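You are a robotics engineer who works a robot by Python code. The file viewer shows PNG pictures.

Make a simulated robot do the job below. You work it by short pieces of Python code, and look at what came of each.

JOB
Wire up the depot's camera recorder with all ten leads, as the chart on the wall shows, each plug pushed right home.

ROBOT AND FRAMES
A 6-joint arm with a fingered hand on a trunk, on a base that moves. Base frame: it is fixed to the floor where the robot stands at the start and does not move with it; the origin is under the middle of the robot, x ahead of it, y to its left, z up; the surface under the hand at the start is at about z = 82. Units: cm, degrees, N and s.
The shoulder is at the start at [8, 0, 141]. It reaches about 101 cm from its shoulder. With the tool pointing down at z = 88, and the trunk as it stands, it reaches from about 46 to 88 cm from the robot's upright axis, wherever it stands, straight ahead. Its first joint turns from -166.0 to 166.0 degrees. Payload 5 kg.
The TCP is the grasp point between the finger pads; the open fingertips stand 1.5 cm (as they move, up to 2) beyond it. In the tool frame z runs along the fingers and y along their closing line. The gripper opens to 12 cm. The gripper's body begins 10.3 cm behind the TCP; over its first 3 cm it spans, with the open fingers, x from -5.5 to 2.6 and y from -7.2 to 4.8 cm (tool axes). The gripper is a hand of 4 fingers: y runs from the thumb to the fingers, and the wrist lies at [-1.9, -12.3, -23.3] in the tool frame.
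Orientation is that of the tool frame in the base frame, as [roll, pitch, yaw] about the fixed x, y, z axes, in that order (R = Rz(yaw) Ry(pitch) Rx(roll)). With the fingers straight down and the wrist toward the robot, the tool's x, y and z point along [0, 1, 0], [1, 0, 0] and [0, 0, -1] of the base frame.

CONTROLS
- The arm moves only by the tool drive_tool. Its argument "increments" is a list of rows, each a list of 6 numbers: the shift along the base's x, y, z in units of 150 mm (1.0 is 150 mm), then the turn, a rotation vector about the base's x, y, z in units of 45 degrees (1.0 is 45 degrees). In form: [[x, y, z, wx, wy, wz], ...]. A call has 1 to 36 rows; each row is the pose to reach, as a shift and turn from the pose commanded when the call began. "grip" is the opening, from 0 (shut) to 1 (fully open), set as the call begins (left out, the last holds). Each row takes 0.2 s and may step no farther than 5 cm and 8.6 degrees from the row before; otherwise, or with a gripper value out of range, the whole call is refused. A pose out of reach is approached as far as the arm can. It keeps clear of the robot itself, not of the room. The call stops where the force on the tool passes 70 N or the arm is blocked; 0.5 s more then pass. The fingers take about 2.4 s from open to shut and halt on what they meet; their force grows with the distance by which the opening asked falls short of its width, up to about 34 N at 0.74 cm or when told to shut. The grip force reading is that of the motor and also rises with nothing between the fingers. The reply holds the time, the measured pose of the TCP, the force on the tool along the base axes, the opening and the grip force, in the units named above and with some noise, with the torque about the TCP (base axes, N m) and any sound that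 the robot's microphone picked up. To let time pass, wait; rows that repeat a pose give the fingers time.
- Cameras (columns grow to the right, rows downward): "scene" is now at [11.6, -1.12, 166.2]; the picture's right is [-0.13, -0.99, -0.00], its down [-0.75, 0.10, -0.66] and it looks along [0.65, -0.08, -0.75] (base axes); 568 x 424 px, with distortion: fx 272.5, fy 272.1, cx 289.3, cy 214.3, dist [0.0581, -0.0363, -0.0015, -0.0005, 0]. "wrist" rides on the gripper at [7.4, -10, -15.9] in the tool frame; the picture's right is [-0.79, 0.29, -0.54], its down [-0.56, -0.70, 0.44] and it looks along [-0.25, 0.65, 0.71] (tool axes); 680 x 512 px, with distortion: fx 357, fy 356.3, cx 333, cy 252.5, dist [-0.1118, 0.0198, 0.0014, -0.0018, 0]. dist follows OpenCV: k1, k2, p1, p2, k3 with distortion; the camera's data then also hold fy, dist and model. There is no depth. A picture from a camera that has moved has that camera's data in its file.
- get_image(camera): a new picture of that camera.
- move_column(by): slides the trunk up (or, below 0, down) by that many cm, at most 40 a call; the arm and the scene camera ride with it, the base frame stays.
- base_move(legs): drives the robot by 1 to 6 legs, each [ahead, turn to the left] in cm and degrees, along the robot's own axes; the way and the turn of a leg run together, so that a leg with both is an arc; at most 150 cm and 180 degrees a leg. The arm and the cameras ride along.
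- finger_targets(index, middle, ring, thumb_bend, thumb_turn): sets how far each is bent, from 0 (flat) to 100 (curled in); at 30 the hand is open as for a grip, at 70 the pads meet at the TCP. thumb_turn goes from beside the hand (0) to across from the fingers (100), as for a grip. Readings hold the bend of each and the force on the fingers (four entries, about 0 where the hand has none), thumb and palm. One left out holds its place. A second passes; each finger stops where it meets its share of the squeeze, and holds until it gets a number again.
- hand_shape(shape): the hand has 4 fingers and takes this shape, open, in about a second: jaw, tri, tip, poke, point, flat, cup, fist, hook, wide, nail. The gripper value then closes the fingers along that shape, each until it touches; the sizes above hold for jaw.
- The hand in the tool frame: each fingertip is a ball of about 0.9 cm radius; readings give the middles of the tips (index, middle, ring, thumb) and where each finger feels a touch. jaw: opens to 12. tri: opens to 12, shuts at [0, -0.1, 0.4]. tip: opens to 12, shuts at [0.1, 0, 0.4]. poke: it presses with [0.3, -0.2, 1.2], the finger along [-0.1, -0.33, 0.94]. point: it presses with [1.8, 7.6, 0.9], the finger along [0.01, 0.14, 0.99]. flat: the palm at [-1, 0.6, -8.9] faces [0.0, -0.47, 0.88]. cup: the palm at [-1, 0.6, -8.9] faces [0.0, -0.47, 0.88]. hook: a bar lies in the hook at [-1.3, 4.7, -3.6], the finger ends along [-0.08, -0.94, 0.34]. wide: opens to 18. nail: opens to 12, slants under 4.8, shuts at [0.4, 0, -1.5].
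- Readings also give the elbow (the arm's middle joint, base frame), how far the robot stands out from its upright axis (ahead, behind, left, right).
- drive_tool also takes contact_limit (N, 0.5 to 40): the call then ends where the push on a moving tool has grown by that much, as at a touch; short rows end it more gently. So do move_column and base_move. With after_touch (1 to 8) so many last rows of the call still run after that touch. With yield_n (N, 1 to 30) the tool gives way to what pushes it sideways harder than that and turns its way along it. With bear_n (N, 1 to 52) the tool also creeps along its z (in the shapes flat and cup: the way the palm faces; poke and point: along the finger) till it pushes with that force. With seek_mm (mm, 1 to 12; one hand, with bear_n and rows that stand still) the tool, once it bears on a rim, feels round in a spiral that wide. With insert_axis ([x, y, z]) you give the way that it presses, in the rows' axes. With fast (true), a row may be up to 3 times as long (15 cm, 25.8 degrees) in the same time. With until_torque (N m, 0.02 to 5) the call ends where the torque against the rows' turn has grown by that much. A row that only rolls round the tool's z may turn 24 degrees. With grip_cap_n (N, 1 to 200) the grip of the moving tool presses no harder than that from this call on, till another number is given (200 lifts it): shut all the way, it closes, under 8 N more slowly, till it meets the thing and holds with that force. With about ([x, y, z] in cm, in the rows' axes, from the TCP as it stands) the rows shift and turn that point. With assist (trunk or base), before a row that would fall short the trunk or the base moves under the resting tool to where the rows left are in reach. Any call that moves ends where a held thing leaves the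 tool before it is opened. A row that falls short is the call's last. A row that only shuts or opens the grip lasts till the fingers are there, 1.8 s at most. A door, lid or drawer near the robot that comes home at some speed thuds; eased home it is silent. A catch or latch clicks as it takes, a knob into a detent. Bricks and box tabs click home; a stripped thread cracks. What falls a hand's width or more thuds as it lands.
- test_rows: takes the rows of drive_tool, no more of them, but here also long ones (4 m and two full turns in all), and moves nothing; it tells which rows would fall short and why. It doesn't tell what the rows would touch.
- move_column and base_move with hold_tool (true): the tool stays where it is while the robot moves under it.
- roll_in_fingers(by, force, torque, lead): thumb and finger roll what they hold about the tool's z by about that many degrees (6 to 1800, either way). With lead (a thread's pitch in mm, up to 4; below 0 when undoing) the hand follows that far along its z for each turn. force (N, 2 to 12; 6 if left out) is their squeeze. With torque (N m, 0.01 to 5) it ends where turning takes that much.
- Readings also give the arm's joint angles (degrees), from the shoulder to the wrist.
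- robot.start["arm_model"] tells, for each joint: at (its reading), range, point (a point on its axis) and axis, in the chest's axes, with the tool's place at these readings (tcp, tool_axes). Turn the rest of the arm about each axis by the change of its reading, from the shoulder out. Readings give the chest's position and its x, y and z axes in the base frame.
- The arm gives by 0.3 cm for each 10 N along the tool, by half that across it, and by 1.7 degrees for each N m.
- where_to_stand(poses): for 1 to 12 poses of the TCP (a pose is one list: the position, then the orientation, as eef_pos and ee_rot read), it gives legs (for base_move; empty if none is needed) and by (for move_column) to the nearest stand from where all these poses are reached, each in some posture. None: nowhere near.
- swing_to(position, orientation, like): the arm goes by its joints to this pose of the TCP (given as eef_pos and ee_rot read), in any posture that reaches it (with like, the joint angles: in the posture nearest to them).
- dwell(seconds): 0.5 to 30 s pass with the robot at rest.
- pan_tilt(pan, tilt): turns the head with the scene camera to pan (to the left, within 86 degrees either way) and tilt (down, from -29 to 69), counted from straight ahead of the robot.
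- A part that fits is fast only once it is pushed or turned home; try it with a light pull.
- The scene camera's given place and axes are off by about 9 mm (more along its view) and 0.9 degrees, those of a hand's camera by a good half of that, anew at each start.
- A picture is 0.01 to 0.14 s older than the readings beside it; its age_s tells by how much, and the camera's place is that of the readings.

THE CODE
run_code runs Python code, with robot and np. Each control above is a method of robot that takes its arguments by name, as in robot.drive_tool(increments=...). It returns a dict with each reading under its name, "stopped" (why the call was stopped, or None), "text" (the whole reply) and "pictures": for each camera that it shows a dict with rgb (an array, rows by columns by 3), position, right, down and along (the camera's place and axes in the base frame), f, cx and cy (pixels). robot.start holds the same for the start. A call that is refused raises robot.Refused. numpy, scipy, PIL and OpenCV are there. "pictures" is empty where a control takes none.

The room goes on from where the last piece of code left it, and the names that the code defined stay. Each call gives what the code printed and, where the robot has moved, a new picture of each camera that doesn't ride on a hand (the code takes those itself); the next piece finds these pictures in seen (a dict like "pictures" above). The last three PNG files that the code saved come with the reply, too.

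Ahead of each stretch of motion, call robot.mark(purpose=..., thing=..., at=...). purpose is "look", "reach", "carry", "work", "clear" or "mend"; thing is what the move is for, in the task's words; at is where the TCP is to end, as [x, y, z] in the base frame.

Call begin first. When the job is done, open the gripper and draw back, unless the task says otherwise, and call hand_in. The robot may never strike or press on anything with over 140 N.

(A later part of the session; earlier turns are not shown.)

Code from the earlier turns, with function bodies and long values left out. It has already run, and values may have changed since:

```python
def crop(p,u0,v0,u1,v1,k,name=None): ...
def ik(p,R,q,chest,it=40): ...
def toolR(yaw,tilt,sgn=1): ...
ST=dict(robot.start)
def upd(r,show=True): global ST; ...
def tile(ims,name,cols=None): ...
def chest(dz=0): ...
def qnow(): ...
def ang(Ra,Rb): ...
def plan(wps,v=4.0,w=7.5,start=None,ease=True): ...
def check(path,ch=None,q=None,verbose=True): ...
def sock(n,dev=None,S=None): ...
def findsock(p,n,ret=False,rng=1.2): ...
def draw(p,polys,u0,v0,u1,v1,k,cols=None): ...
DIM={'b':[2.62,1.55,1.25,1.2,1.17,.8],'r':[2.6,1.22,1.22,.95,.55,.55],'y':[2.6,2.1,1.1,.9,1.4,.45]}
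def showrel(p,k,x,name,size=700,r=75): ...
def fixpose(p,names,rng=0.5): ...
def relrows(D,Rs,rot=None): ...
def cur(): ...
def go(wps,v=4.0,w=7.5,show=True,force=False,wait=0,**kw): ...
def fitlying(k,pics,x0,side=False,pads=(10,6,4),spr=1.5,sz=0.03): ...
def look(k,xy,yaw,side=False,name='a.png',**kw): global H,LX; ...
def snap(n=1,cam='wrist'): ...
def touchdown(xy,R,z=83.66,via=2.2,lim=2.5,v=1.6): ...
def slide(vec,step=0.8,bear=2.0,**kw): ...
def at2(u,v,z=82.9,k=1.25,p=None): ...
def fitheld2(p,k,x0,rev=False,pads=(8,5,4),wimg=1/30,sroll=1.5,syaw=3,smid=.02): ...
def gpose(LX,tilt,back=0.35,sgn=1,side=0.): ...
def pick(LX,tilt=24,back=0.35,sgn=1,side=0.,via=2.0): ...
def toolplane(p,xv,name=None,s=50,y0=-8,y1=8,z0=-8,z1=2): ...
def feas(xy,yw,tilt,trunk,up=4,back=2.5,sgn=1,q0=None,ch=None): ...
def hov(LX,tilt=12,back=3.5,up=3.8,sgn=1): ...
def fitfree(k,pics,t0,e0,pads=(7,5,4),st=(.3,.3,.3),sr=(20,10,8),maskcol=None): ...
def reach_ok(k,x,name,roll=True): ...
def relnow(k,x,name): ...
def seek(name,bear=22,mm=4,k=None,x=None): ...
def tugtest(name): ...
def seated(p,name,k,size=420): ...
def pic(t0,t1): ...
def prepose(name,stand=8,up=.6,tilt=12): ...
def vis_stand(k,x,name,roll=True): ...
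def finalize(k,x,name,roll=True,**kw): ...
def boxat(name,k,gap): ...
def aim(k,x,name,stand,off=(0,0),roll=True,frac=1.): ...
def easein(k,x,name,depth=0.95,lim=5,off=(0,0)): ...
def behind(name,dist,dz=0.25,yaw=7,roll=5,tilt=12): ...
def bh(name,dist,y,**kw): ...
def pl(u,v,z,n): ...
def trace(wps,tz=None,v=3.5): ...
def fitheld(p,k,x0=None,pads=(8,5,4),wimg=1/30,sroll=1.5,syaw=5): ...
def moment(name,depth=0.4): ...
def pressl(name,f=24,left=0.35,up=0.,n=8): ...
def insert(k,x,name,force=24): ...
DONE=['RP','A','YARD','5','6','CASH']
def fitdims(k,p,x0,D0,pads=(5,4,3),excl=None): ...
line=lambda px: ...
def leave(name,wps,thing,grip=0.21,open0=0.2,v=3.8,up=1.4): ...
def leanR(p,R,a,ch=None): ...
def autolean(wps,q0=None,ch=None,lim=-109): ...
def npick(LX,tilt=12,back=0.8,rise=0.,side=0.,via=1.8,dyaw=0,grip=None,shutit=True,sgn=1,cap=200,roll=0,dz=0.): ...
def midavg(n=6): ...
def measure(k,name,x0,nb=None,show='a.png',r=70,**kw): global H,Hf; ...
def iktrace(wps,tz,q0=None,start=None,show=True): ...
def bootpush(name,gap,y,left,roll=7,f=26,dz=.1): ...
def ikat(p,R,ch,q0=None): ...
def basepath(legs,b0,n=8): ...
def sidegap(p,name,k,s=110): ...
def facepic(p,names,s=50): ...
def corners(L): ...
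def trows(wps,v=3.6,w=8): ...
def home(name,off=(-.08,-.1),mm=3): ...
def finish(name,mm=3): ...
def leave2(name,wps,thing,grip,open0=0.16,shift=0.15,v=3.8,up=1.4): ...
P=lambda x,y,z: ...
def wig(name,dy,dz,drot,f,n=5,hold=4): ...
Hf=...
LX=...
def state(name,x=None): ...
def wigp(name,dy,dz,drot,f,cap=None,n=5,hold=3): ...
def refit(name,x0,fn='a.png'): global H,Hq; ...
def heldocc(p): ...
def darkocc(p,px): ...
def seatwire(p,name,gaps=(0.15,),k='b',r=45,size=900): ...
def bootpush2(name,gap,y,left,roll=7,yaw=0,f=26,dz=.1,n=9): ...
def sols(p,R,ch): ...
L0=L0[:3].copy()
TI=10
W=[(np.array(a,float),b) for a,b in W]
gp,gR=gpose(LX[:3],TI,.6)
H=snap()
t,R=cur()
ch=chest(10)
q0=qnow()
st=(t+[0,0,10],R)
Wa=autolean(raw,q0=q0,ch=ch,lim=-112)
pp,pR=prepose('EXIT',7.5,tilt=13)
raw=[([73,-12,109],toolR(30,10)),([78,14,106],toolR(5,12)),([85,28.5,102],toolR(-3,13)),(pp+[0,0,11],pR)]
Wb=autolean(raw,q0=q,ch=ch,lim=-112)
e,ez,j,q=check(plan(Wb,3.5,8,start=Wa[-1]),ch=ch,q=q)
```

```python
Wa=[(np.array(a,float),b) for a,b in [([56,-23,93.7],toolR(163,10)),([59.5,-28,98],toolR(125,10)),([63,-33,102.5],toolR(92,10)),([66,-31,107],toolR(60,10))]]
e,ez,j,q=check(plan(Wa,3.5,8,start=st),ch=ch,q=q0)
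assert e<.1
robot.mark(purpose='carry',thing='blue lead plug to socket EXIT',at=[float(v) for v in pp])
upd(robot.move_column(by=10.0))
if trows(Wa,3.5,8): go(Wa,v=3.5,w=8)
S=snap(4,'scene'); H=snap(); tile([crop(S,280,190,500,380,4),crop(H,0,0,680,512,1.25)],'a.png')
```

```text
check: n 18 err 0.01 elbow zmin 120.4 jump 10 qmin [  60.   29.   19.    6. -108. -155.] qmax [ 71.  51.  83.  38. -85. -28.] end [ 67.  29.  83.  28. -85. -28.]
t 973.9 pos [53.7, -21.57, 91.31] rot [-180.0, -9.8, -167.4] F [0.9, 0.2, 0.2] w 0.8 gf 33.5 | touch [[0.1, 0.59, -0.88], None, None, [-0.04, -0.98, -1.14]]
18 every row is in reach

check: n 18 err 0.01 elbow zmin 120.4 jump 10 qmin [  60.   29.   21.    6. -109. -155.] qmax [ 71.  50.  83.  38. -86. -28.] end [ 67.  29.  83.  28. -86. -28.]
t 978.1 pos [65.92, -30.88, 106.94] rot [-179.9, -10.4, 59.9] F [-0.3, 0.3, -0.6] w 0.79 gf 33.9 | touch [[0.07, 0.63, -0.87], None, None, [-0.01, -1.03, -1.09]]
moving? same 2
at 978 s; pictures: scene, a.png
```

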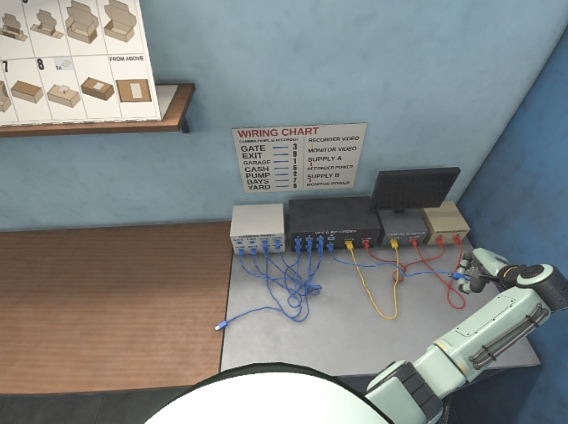

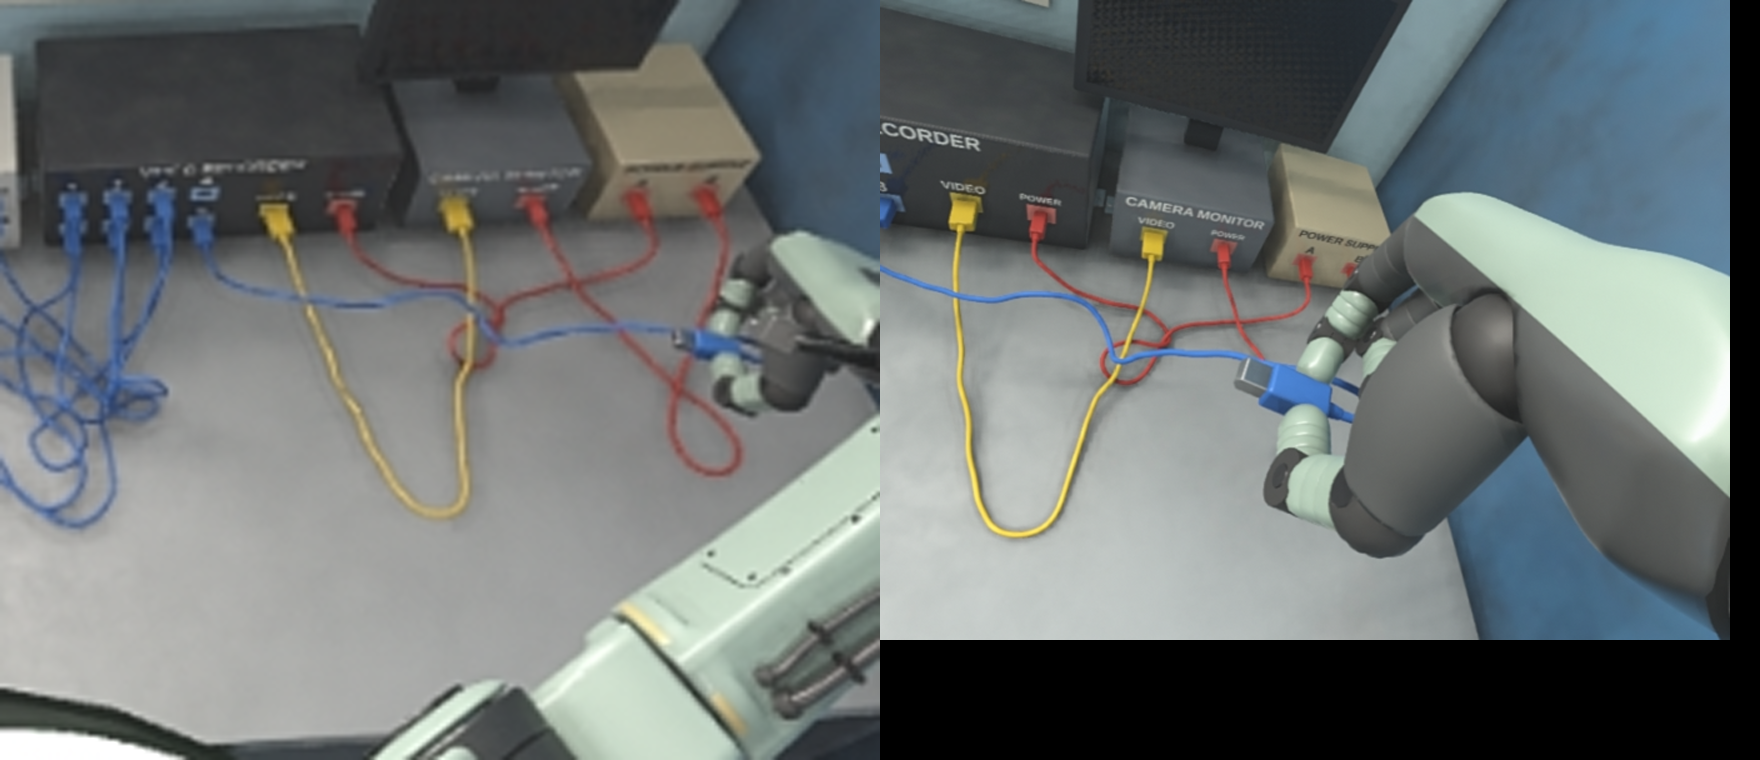

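```python
Wb=[(np.array(a,float),b) for a,b in [([71,-12,109],toolR(30,10)),([77,13,106],toolR(5,12)),([84,27.5,102.5],toolR(-3,13)),(pp+[0,0,11],pR)]]
if trows(Wb,3.6,8): go(Wb,v=3.6,w=8)
S=snap(4,'scene'); H=snap(); tile([crop(S,200,190,420,380,4),crop(H,0,0,680,512,1.25)],'a.png')
```

```text
21 every row is in reach

check: n 21 err 0.00 elbow zmin 114.1 jump 10 qmin [ -21.    4.   69.  -42. -110.  -24.] qmax [ 65.  31. 122.  26. -86. 111.] end [ -20.   31.   69.  -40. -102.  111.]
t 982.7 pos [90.41, 29.76, 100.33] rot [180.0, -12.9, -2.8] F [-0.3, 0.8, 0.2] w 0.76 gf 33.9 | touch [[0.14, 0.55, -0.88], None, None, [0.17, -1.09, -1.11]]
moving? same 2
at 983 s; pictures: scene, a.png
```

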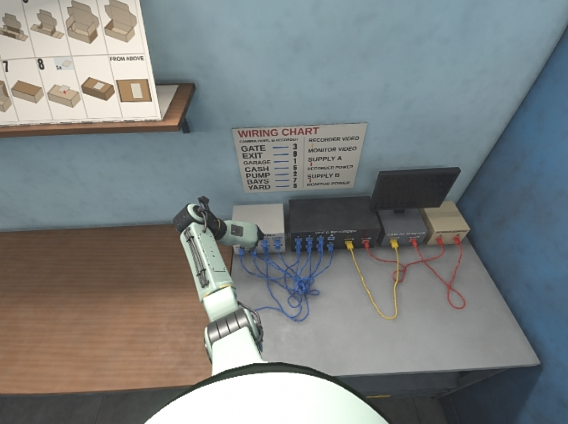

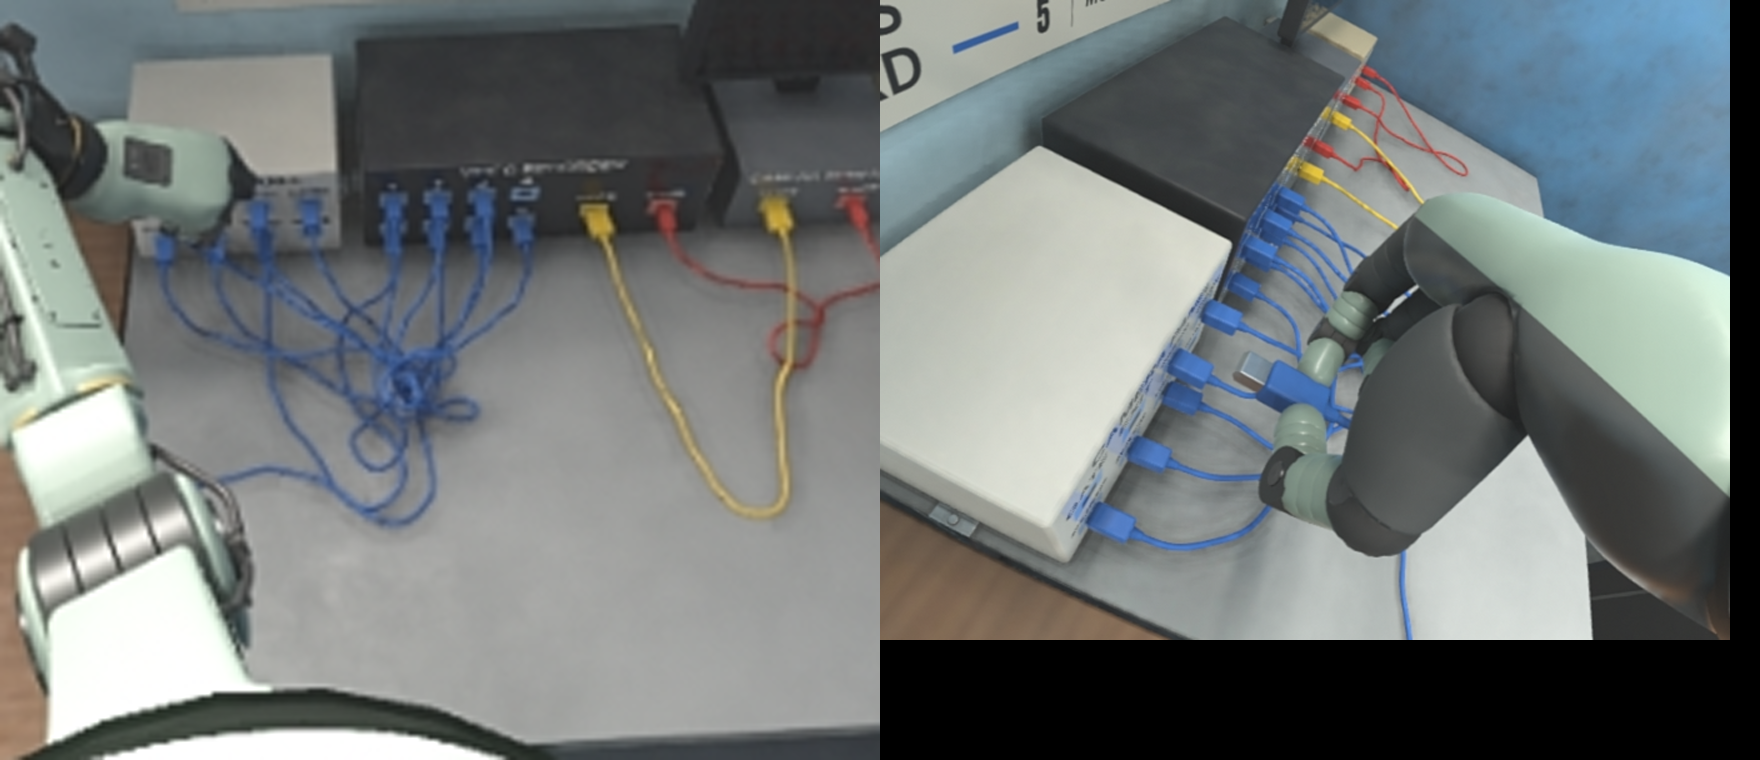

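```python
upd(robot.move_column(by=-10.7))
XB=measure('b','EXIT',[.97,-.2,-1.1,-10,1,0],nb=['EXIT','GATE'])
```

```text
t 984.8 pos [90.24, 29.74, 89.73] rot [-179.9, -13.0, -2.9] F [-0.2, 0.2, -0.5] w 0.76 gf 34.0 | touch [[0.07, 0.46, -0.89], None, None, [0.21, -1.09, -1.05]]
fix [] [0. 0. 0. 0. 0. 0.] cam-eef [ 0.228 -0.116 -0.083]
mid [ 0.09 -0.25 -0.99] held [ 1.081 -0.275 -1.311 -8.841  1.365 -0.492] dims [2.63 1.56 1.25 1.22] rms 3.6 | tip rel [-4.199  0.34   0.92 ] ang [-0.455 -4.089  1.83 ]
at 985 s; pictures: scene, a.png
```

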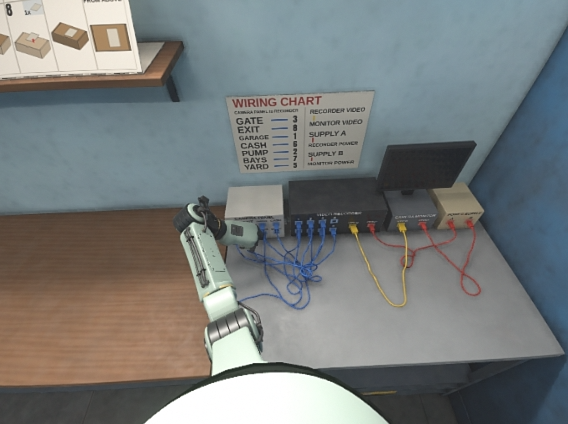

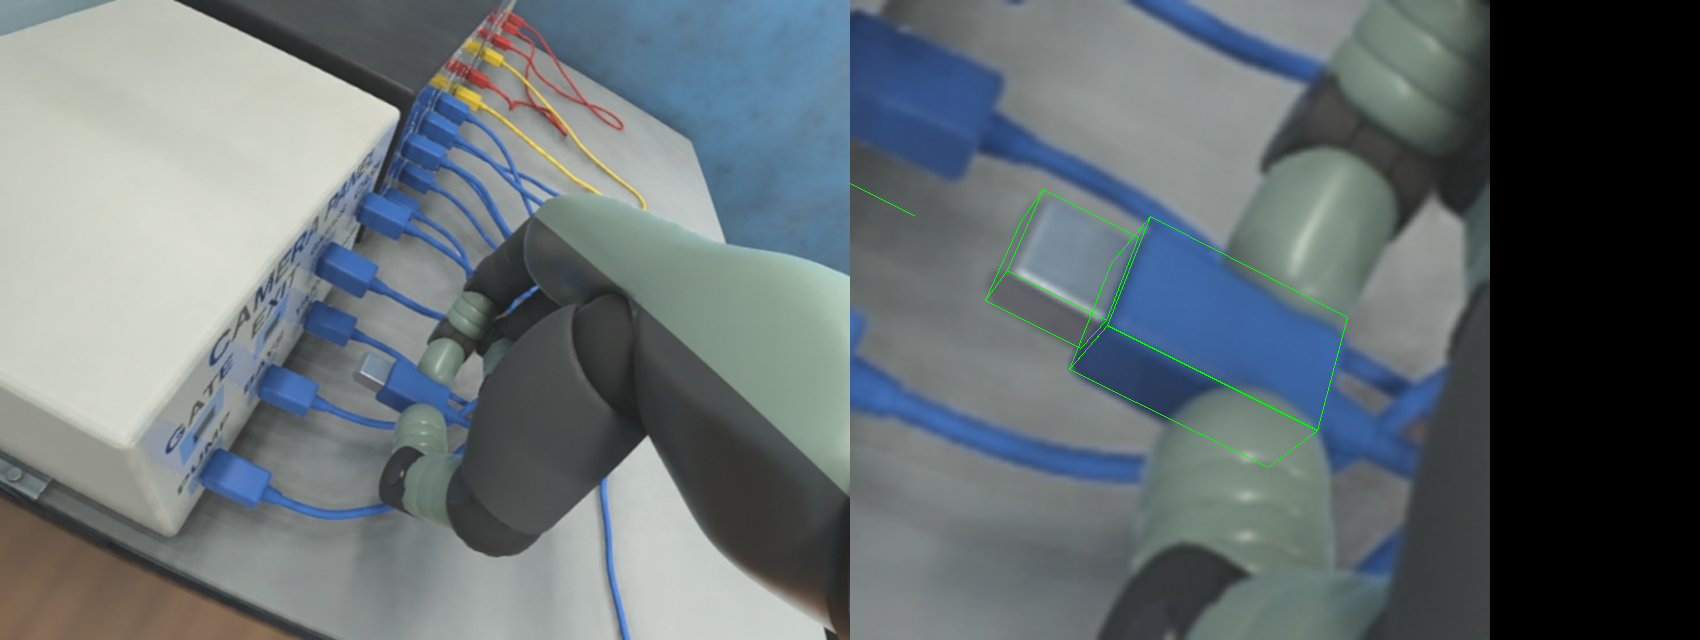

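```python
for n in ('EXIT','GATE'):
    f=findsock(H,n,rng=.8); print(n,f and {k:(np.round(v,2) if k!='im' else None) for k,v in f.items() if k in('rel','a','uv')})
def frames(p,names):
    W=[]
    for n in names:
        c,Rs=sock(n)
        W.append([c+Rs@np.array([0,a*1.35,b*1.115]) for a,b in((1,1),(1,-1),(-1,-1),(-1,1),(1,1))]); W.append([c+Rs@np.array([0,a*.62,b*.43]) for a,b in((1,1),(1,-1),(-1,-1),(-1,1),(1,1))])
    return W
tile([draw(Hf,frames(Hf,['EXIT','GATE']),135,225,255,385,6),crop(H,135,225,255,385,6)],'a.png')
```

```text
EXIT {'uv': array([216.9 , 260.45]), 'a': array([-0.07, -0.14,  2.74,  1.95,  0.34,  0.45]), 'rel': np.float64(0.19)}
GATE {'uv': array([162.04, 339.84]), 'a': array([-0.07, -0.12,  2.67,  2.  ,  0.16,  0.41]), 'rel': np.float64(0.22)}
at 985 s; pictures: a.png
```

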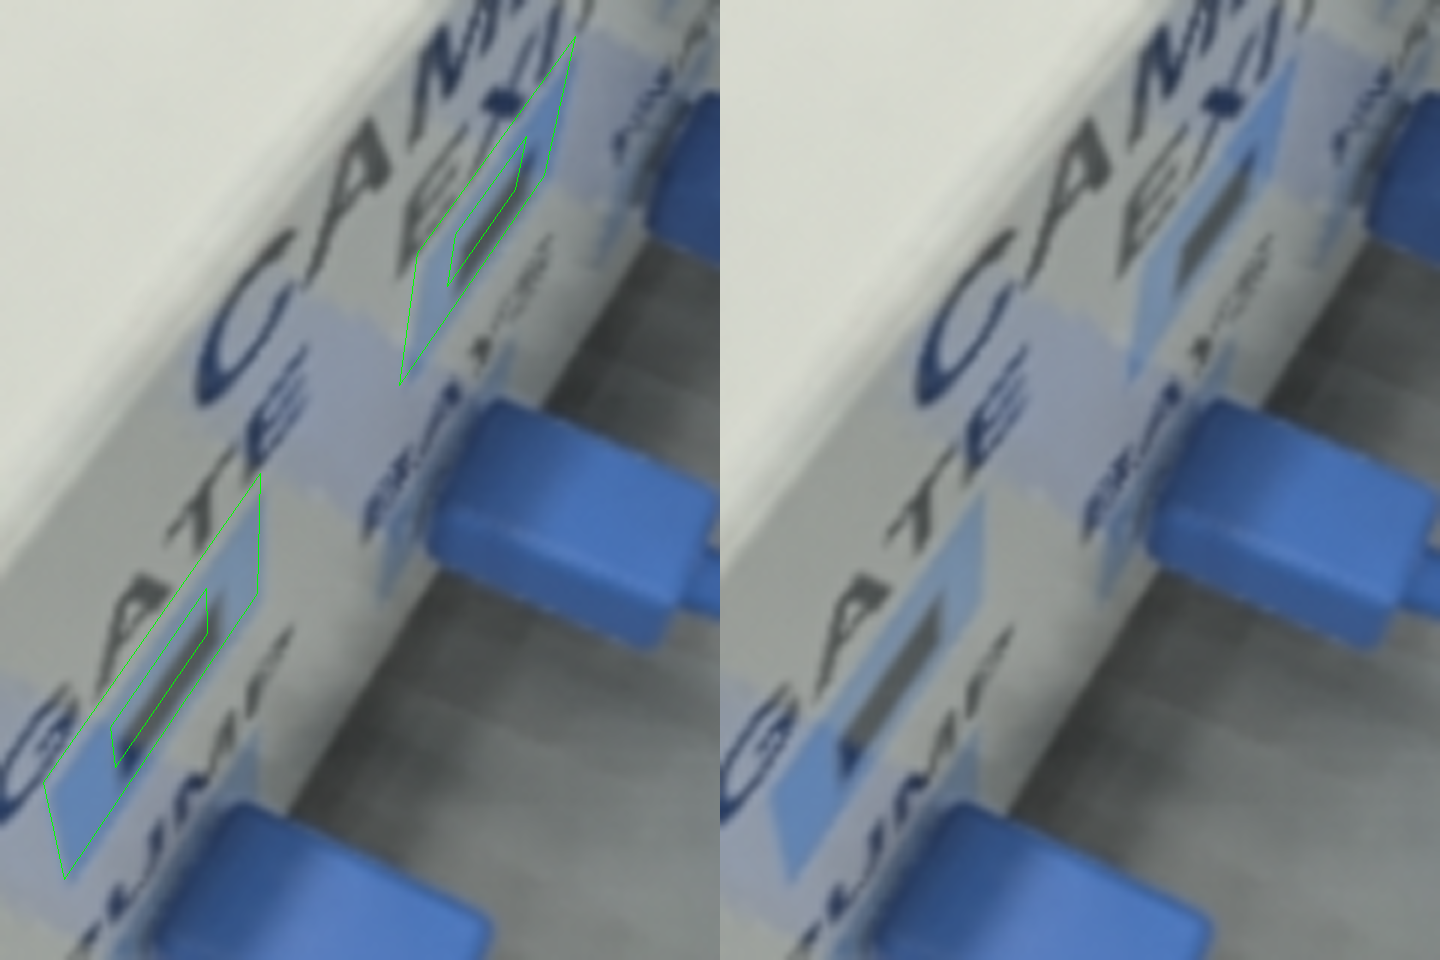

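```python
DRES=[-2,0,-1]
ok=home('EXIT'); print(ok)
H=snap(); Hq=fixpose(H,[]); tile([crop(H,0,0,680,512,1.25),seatwire(Hq,'EXIT',size=640)],'b.png')
```

```text
deep reach [-18.  47.  37. -38. -94. 118.] 0.00
t 988.2 pos [94.4, 29.18, 88.97] rot [178.4, -8.7, -5.4] F [-1.2, -0.2, -0.5] w 0.76 gf 34.1 | touch [[0.17, 0.51, -0.87], None, None, [0.11, -0.95, -1.1]] | STOP stopped in row 12: the force on the tool changed by as much as was asked; the commanded po
now [ 0.085 -0.081 -0.032] [-0.03, -0.03, -0.04]
[30.0, 0.0, 0.1, 0.0, 29.5, 0.0] [[0.53, 1.14, -1.45], [-1.17, -0.19, -6.99], [-3.33, -0.52, -7.75], [0.48, -1.77, -1.59]]
moving? same 2
fix [] [0. 0. 0. 0. 0. 0.] cam-eef [ 0.166 -0.075  0.039]
check first
False
moving? same 2
fix [] [0. 0. 0. 0. 0. 0.] cam-eef [ 0.166 -0.075  0.039]
at 988 s; pictures: scene, a.png, b.png
```

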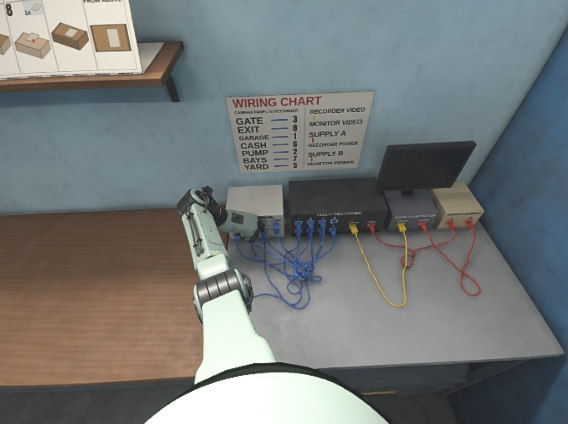

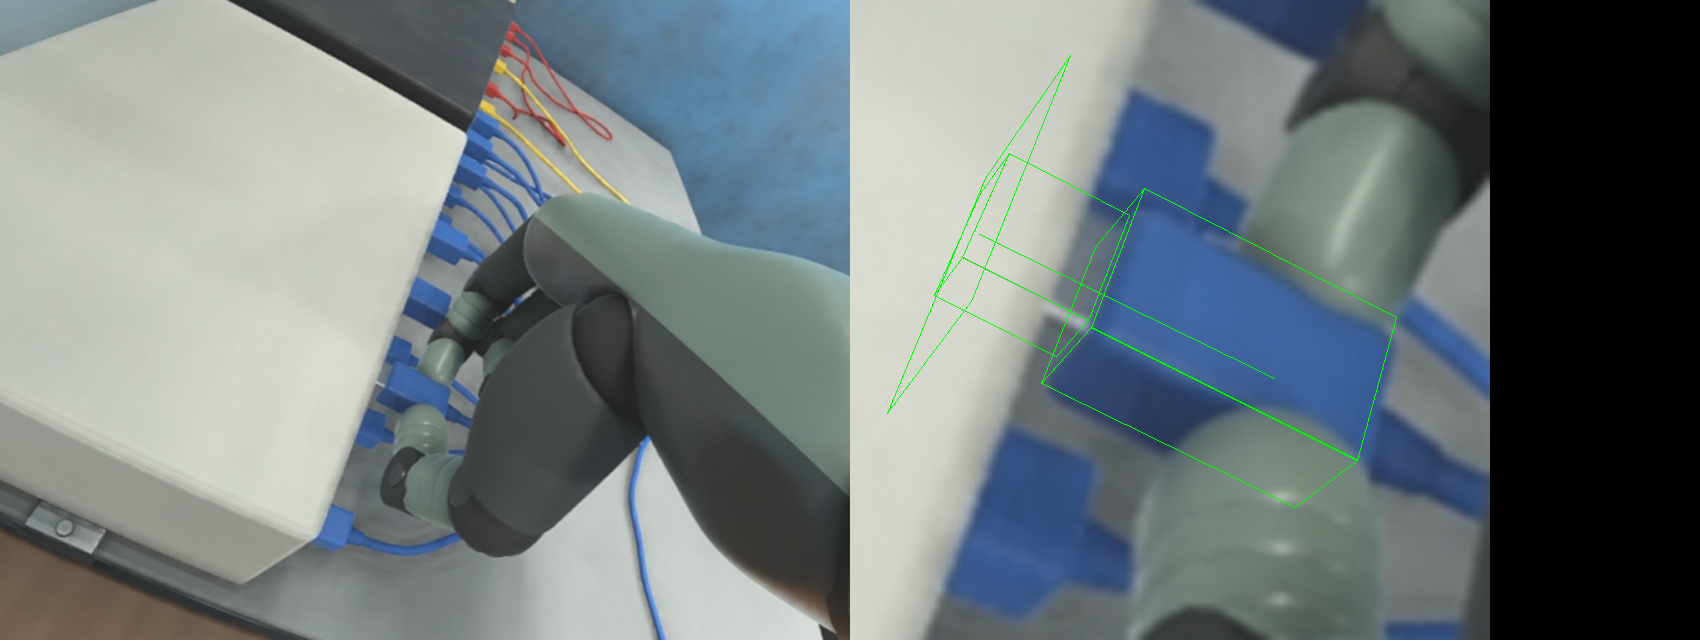

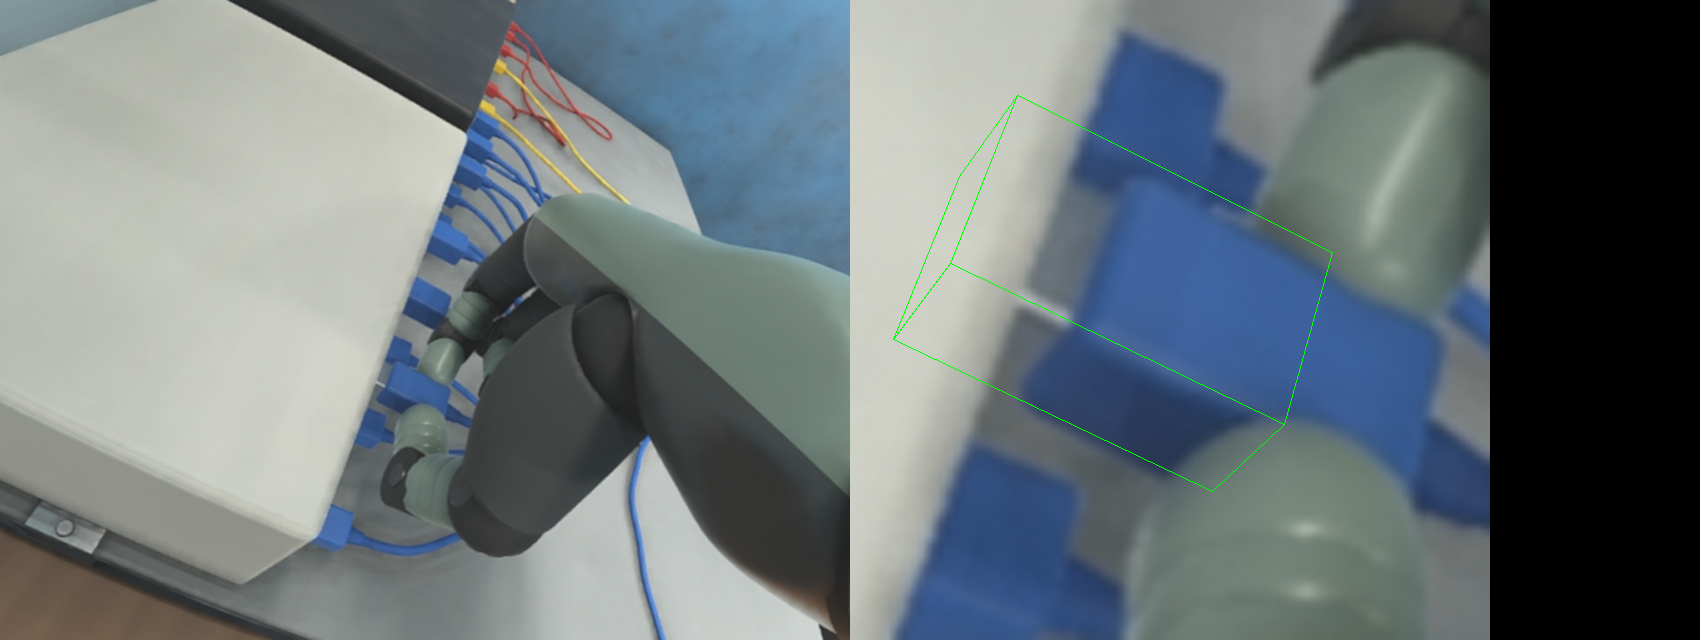

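```python
ok=finish('EXIT',3); print(ok); state('EXIT')
H=snap(); Hq=fixpose(H,[]); tile([crop(H,0,0,680,512,1.25),seatwire(Hq,'EXIT',size=640)],'b.png')
```

```text
t 994.3 pos [95.88, 29.19, 89.03] rot [174.8, -6.9, -7.2] F [-11.3, -0.6, 4.3] w 0.89 gf 33.8 | mean force [-6.27, 0.36, 0.99] | touch [[0.22, 0.59, -1.17], None, None, [-0.16, -0.97, -1.43]] | heard snap | the tool went since the first touch [1.22, -0.19, 0.11] | out of reach, approached as far as the arm can row 4 (row 4: the arm is stretched; short by 0.0 cm and 0.0 degrees) | STOP stopped in row 4: it sank and bears again, or is held from two sides; the commanded pose i
[ 1.548 -0.026 -0.118] (array([-11.246,  -1.259,   4.3  ]), array([-0.008,  0.112,  0.016])) [32.4, 0.1, 0.0, 0.1, 31.3, 0.0] [[0.55, 1.17, -1.49], [-1.17, -0.19, -6.99], [-3.33, -0.52, -7.75], [-0.02, -1.72, -1.75]]
t 996.5 pos [95.48, 29.16, 89.02] rot [174.9, -6.8, -6.9] F [2.8, 1.6, 1.1] w 0.88 gf 33.8 | mean force [3.02, 0.98, 1.85] | touch [[0.29, 0.51, -1.22], None, None, [0.22, -0.96, -1.45]]
tug: moved -0.32 force 2.7
held True
True
F [2.7 1.8 1.1] M [-0.009  0.009  0.   ] ff 29.1 31.3 idx/thumb/knuckle [[-1.97, -1.21, 0.2], [-1.98, 1.67, 0.11], [-2.31, -3.67, 0.79]] hand [-5.1  5.2 -4.6]
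fix [] [0. 0. 0. 0. 0. 0.] cam-eef [ 0.187 -0.037  0.087]
at 997 s; pictures: scene, b.png
```

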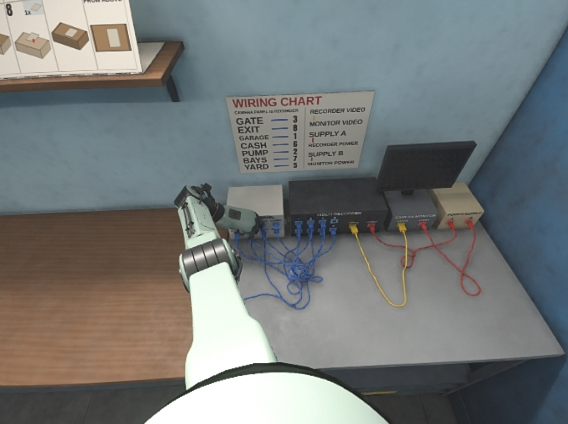

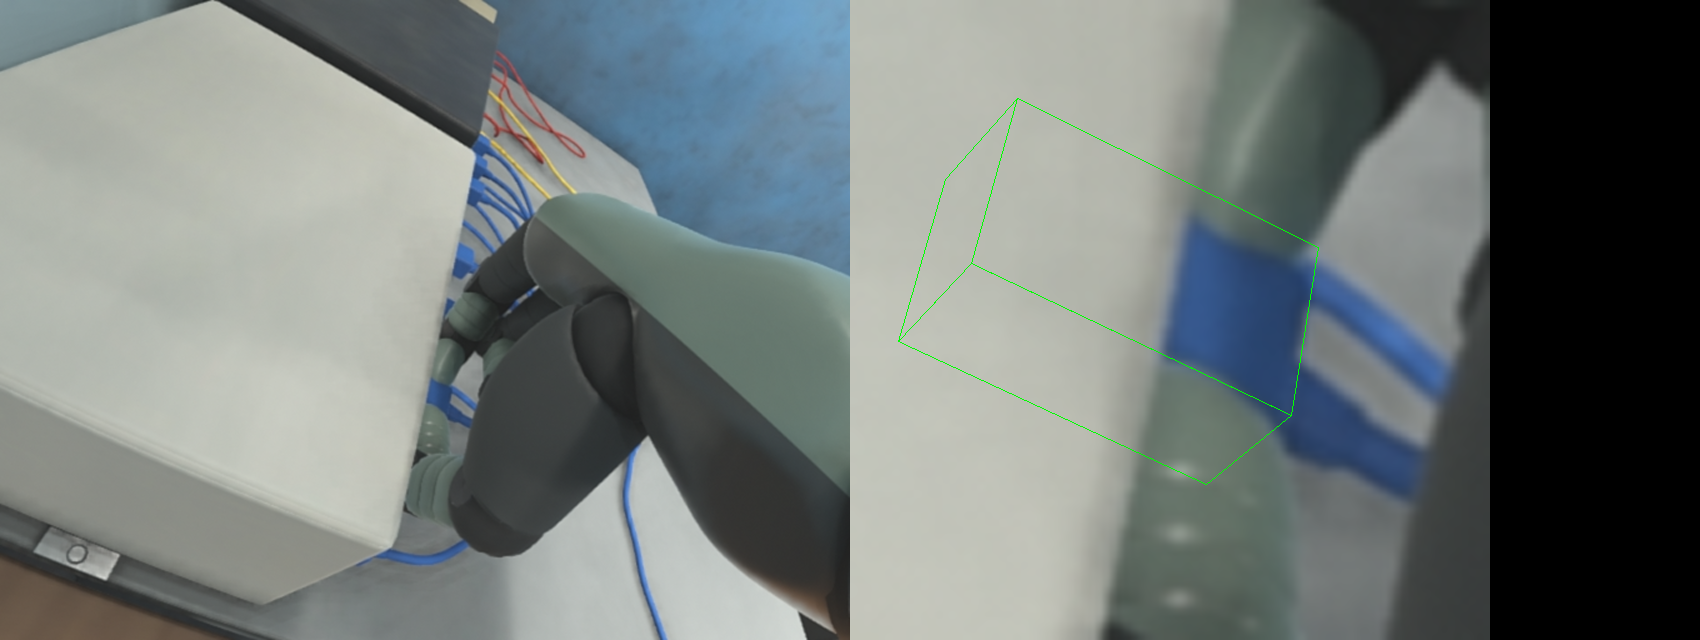

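```python
DRES=[0,0,0]; print(DONE,len(DONE))
L0=np.array([69.7,41,115.])
XN=np.r_[1.,-.2,-1.2,-11,0,0,DIM['b']]
for z in (136,138,140,142,143):
    c_=chest(); c_[2]=z; s=''
    for nm,(p,R) in (('g',gpose(L0,12,.6)),('h',hov(L0,12,3.3,4)),('pre',prepose('GATE',7.5,tilt=13)),('deep',aim('b',XN,'GATE',-2.2))):
        q,e,el=ikat(p,R,c_); s+=' %s %s %.2f el%.0f'%(nm,q.round(0).astype(int).tolist(),e,el[2])
    print(z,s)
```

```text
['RP', 'A', 'YARD', '5', '6', 'CASH', 'RV', 'MV', 'MP', 'B', '7', 'BAYS', '8', '3', 'GARAGE', 'PUMP', '2', '1', 'EXIT'] 19
136  g [-13, -5, 117, 17, -77, -6] 0.00 el95 h [-8, -3, 121, 19, -85, -9] 0.00 el95 pre [-25, 36, 72, -41, -111, 109] 0.00 el105 deep [-22, 48, 49, -39, -102, 113] 0.00 el111
138  g [-13, -6, 114, 17, -73, -7] 0.00 el97 h [-8, -4, 119, 20, -81, -10] 0.00 el97 pre [-25, 35, 69, -40, -109, 111] 0.00 el107 deep [-22, 48, 46, -38, -100, 115] 0.00 el113
140  g [-13, -7, 111, 18, -70, -8] 0.00 el99 h [-8, -4, 116, 20, -78, -11] 0.00 el99 pre [-25, 35, 67, -40, -106, 113] 0.00 el109 deep [-22, 48, 41, -38, -97, 117] 0.00 el116
142  g [-13, -7, 108, 18, -67, -10] 0.00 el101 h [-8, -5, 113, 20, -75, -12] 0.00 el101 pre [-25, 35, 64, -39, -104, 115] 0.00 el111 deep [-22, 49, 36, -38, -93, 120] 0.00 el118
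143  g [-13, -7, 107, 18, -65, -10] 0.00 el102 h [-8, -5, 112, 20, -73, -13] 0.00 el102 pre [-25, 35, 62, -39, -103, 116] 0.00 el112 deep [-22, 50, 33, -37, -91, 121] 0.00 el120
at 997 s; pictures: none, as the robot has not moved
```

```python
hp,hR=hov(L0,12,3.3,4); t,R=cur(); Rs=sock('EXIT')[1]
wps=[(t+Rs@[-1.3,.3,1.5],R),(np.array([88,31,94.]),toolR(8,12)),(np.array([77,35.5,92.5]),toolR(70,12)),(hp+[0,0,4],hR)]
e,ez,j,q=check(plan(wps,3.8)); assert e<.3 and trows(wps,3.8,7.5)
robot.mark(purpose='clear',thing='plug in socket EXIT',at=[float(v) for v in wps[0][0]])
upd(robot.drive_tool(increments=relrows([[0,0,0],[0,.22,.15]],Rs),grip=0.16)); state('EXIT')
robot.mark(purpose='reach',thing='loose plug of the blue lead in socket 3',at=[float(v) for v in hp])
go(wps[:1],v=1.5,show=False) if False else None
go(wps,v=3.8)
upd(robot.move_column(by=-4.0))
look('b',L0[:2],L0[2])
```

```text
check: n 19 err 0.00 elbow zmin 103.7 jump 25 qmin [ -23.   -4.   38.  -41. -106.  -10.] qmax [ -8.  47. 120.  20. -77. 118.] end [ -8.  -4. 117.  20. -79. -10.]
19 every row is in reach

t 998.2 pos [95.6, 29.37, 89.07] rot [174.7, -6.8, -7.0] F [0.8, 2.1, 0.4] w 1.86 gf 0.0 | touch [[0.41, 4.51, -1.64], None, None, None]
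F [0.7 2.1 0.4] M [-0.112  0.023 -0.077] ff 2.6 0.1 idx/thumb/knuckle [[-2.21, -1.74, 0.3], [-2.01, 2.03, 0.11], [-2.34, -3.49, 0.8]] hand [-5.3  5.2 -4.8]
check: n 19 err 0.00 elbow zmin 103.7 jump 25 qmin [ -23.   -4.   38.  -41. -106.  -10.] qmax [ -8.  47. 120.  20. -77. 118.] end [ -8.  -4. 117.  20. -79. -10.]
t 1002.8 pos [71.13, 37.59, 89.7] rot [-179.7, -11.9, 115.0] F [-0.1, 0.4, -0.5] w 2.03 gf 0.0
t 1003.9 pos [71.13, 37.6, 85.74] rot [-179.6, -12.0, 114.8] F [0.7, 0.1, -0.3] w 2.03 gf 0.1
fix [] [0. 0. 0. 0. 0. 0.] cam-eef [-0.025  0.107 -0.067]
lying [ 69.534  40.726 117.446  -0.004   0.754  -0.829] rms 3.6
at 1004 s; pictures: scene, a.png
```

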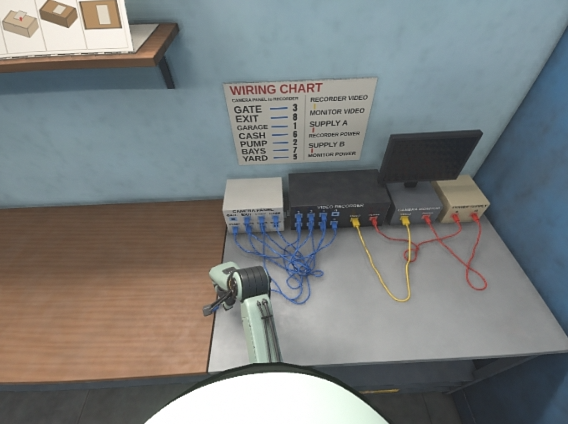

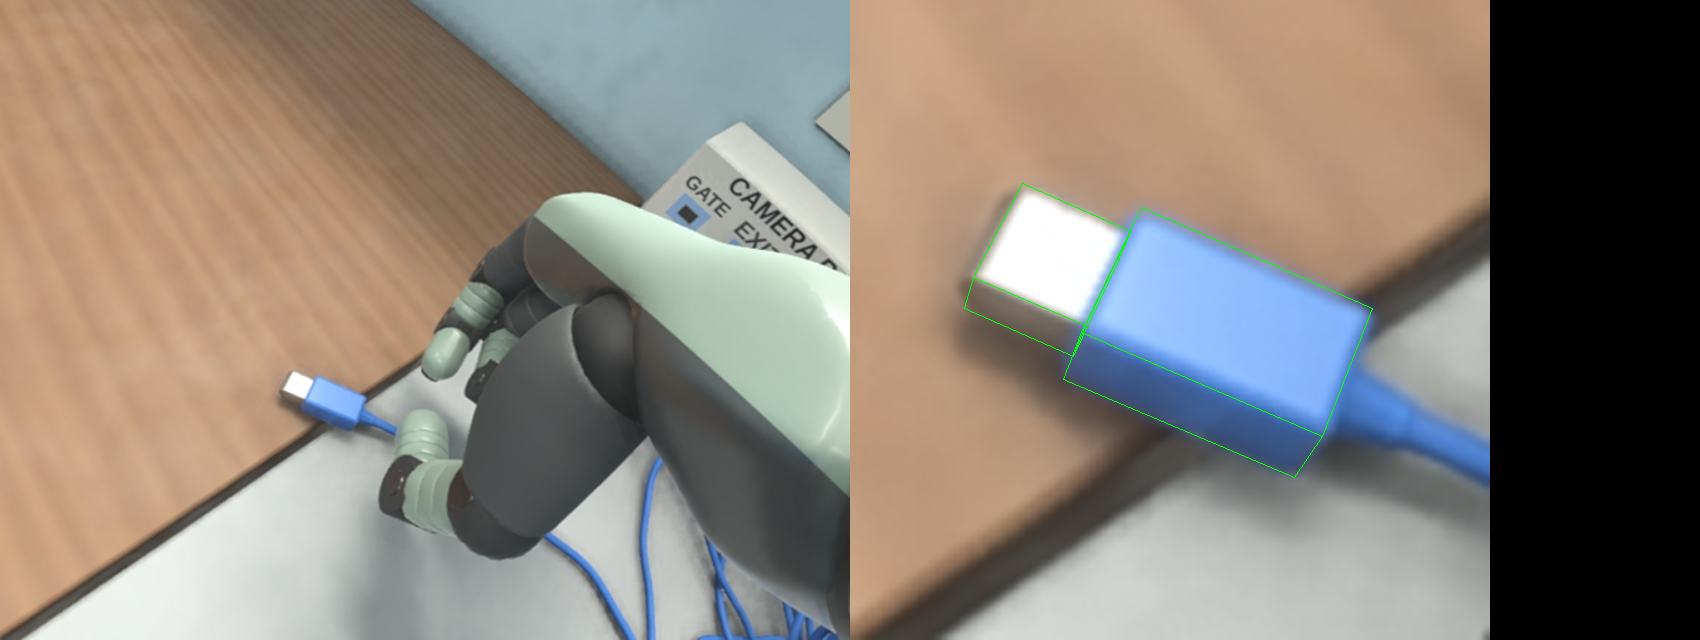

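```python
x,_,cst=fitlying('b',[fixpose(H,[])],LX[:3],sz=1.,spr=4); print(x,cst)
gp,gR=gpose(LX[:3],12,.6)
robot.mark(purpose='reach',thing='loose plug of the blue lead in socket 3',at=[float(v) for v in gp])
if abs(x[3])<.5:
    ok=npick(LX,12,back=0.6,grip=0.22,rise=0.1)
    H=snap(); crop(H,0,0,680,512,1.25,'a.png')
```

```text
fix [] [0. 0. 0. 0. 0. 0.] cam-eef [-0.025  0.107 -0.067]
[ 69.585  40.752 117.306  -0.111   1.063  -1.375] 3.560510132726338
t 1006.8 pos [69.93, 40.05, 81.54] rot [179.7, -12.3, 117.3] F [-0.4, 0.6, -0.1] w 2.7 gf 0.1
off [ 0.084 -0.118  0.043]
t 1008.8 pos [69.93, 40.05, 81.55] rot [179.7, -12.3, 117.3] F [-0.1, -0.8, 0.5] w 0.87 gf 34.0 | mean force [0.27, 0.02, -0.03] | touch [[0.37, 0.61, -1.24], None, None, [0.23, -0.89, -1.49]]
[0.49, 1.18, -1.53] [0.32, -1.66, -1.7]
plug centre expected in tool [ 1.026  0.022 -0.999]
at 1009 s; pictures: scene, a.png
```

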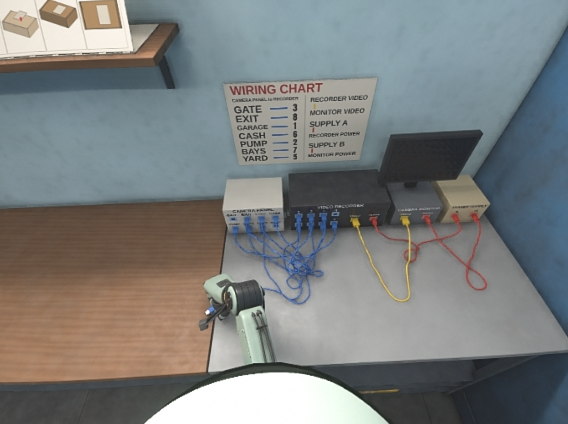

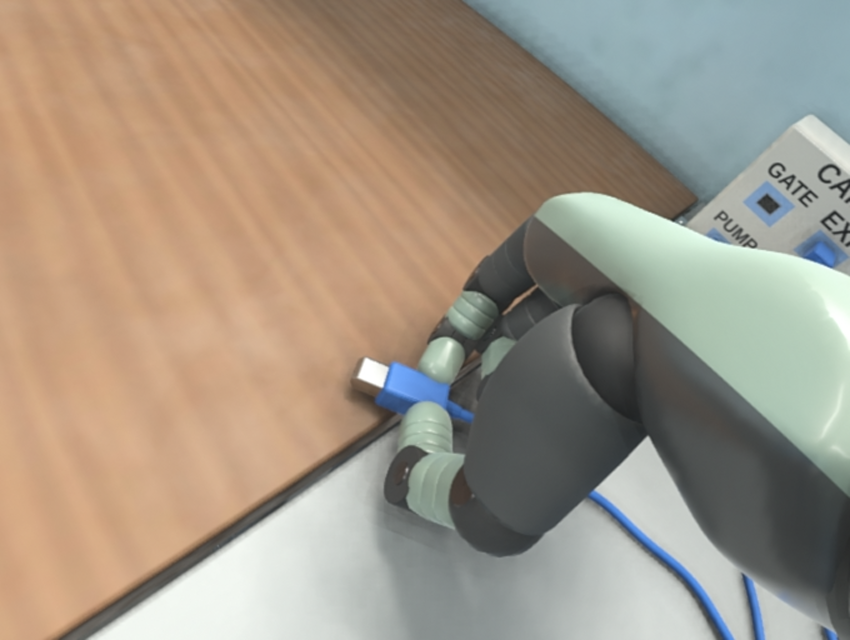

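```python
t,R=cur(); pp,pR=prepose('GATE',7.5,tilt=13)
wps=[(t+[.3,-.2,3.5],R),(np.array([77,37.5,89.5]),toolR(65,12)),(np.array([85.5,35.3,90.]),toolR(10,12)),(pp,pR)]
e,ez,j,q=check(plan(wps,3.6)); assert e<.3 and trows(wps,3.6,7.5)
robot.mark(purpose='carry',thing='blue lead plug to socket GATE',at=[float(v) for v in pp])
go(wps,v=3.6)
XB=measure('b','GATE',[1.03,-.2,-1.0,-12,1,0],nb=['GATE'])
tile([draw(Hf,frames(Hf,['GATE']),170,200,290,320,6),showrel(Hf,'b',XB,'GATE',720,55)],'b.png')
```

```text
check: n 19 err 0.00 elbow zmin 99.7 jump 10 qmin [ -28.   -6.   68.  -41. -108.  -11.] qmax [-11.  35. 122.  20. -75. 112.] end [ -25.   35.   68.  -40. -107.  112.]
19 every row is in reach

check: n 19 err 0.00 elbow zmin 99.7 jump 10 qmin [ -28.   -6.   68.  -41. -108.  -11.] qmax [-11.  35. 122.  20. -75. 112.] end [ -25.   35.   68.  -40. -107.  112.]
t 1013.1 pos [90.52, 34.68, 89.4] rot [179.7, -12.6, -2.7] F [-0.6, 0.5, -0.6] w 0.87 gf 34.0 | touch [[0.34, 0.56, -1.33], None, None, [0.13, -0.87, -1.49]]
moving? same 0
fix [] [0. 0. 0. 0. 0. 0.] cam-eef [-0.038  0.057 -0.004]
mid [ 0.27 -0.15 -1.39] held [  0.971  -0.197  -0.961 -13.616   3.37    0.823] dims [2.64 1.52 1.24 1.23] rms 3.1 | tip rel [-4.352  0.398  0.035] ang [0.695 0.974 3.947]
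at 1014 s; pictures: scene, a.png, b.png
```

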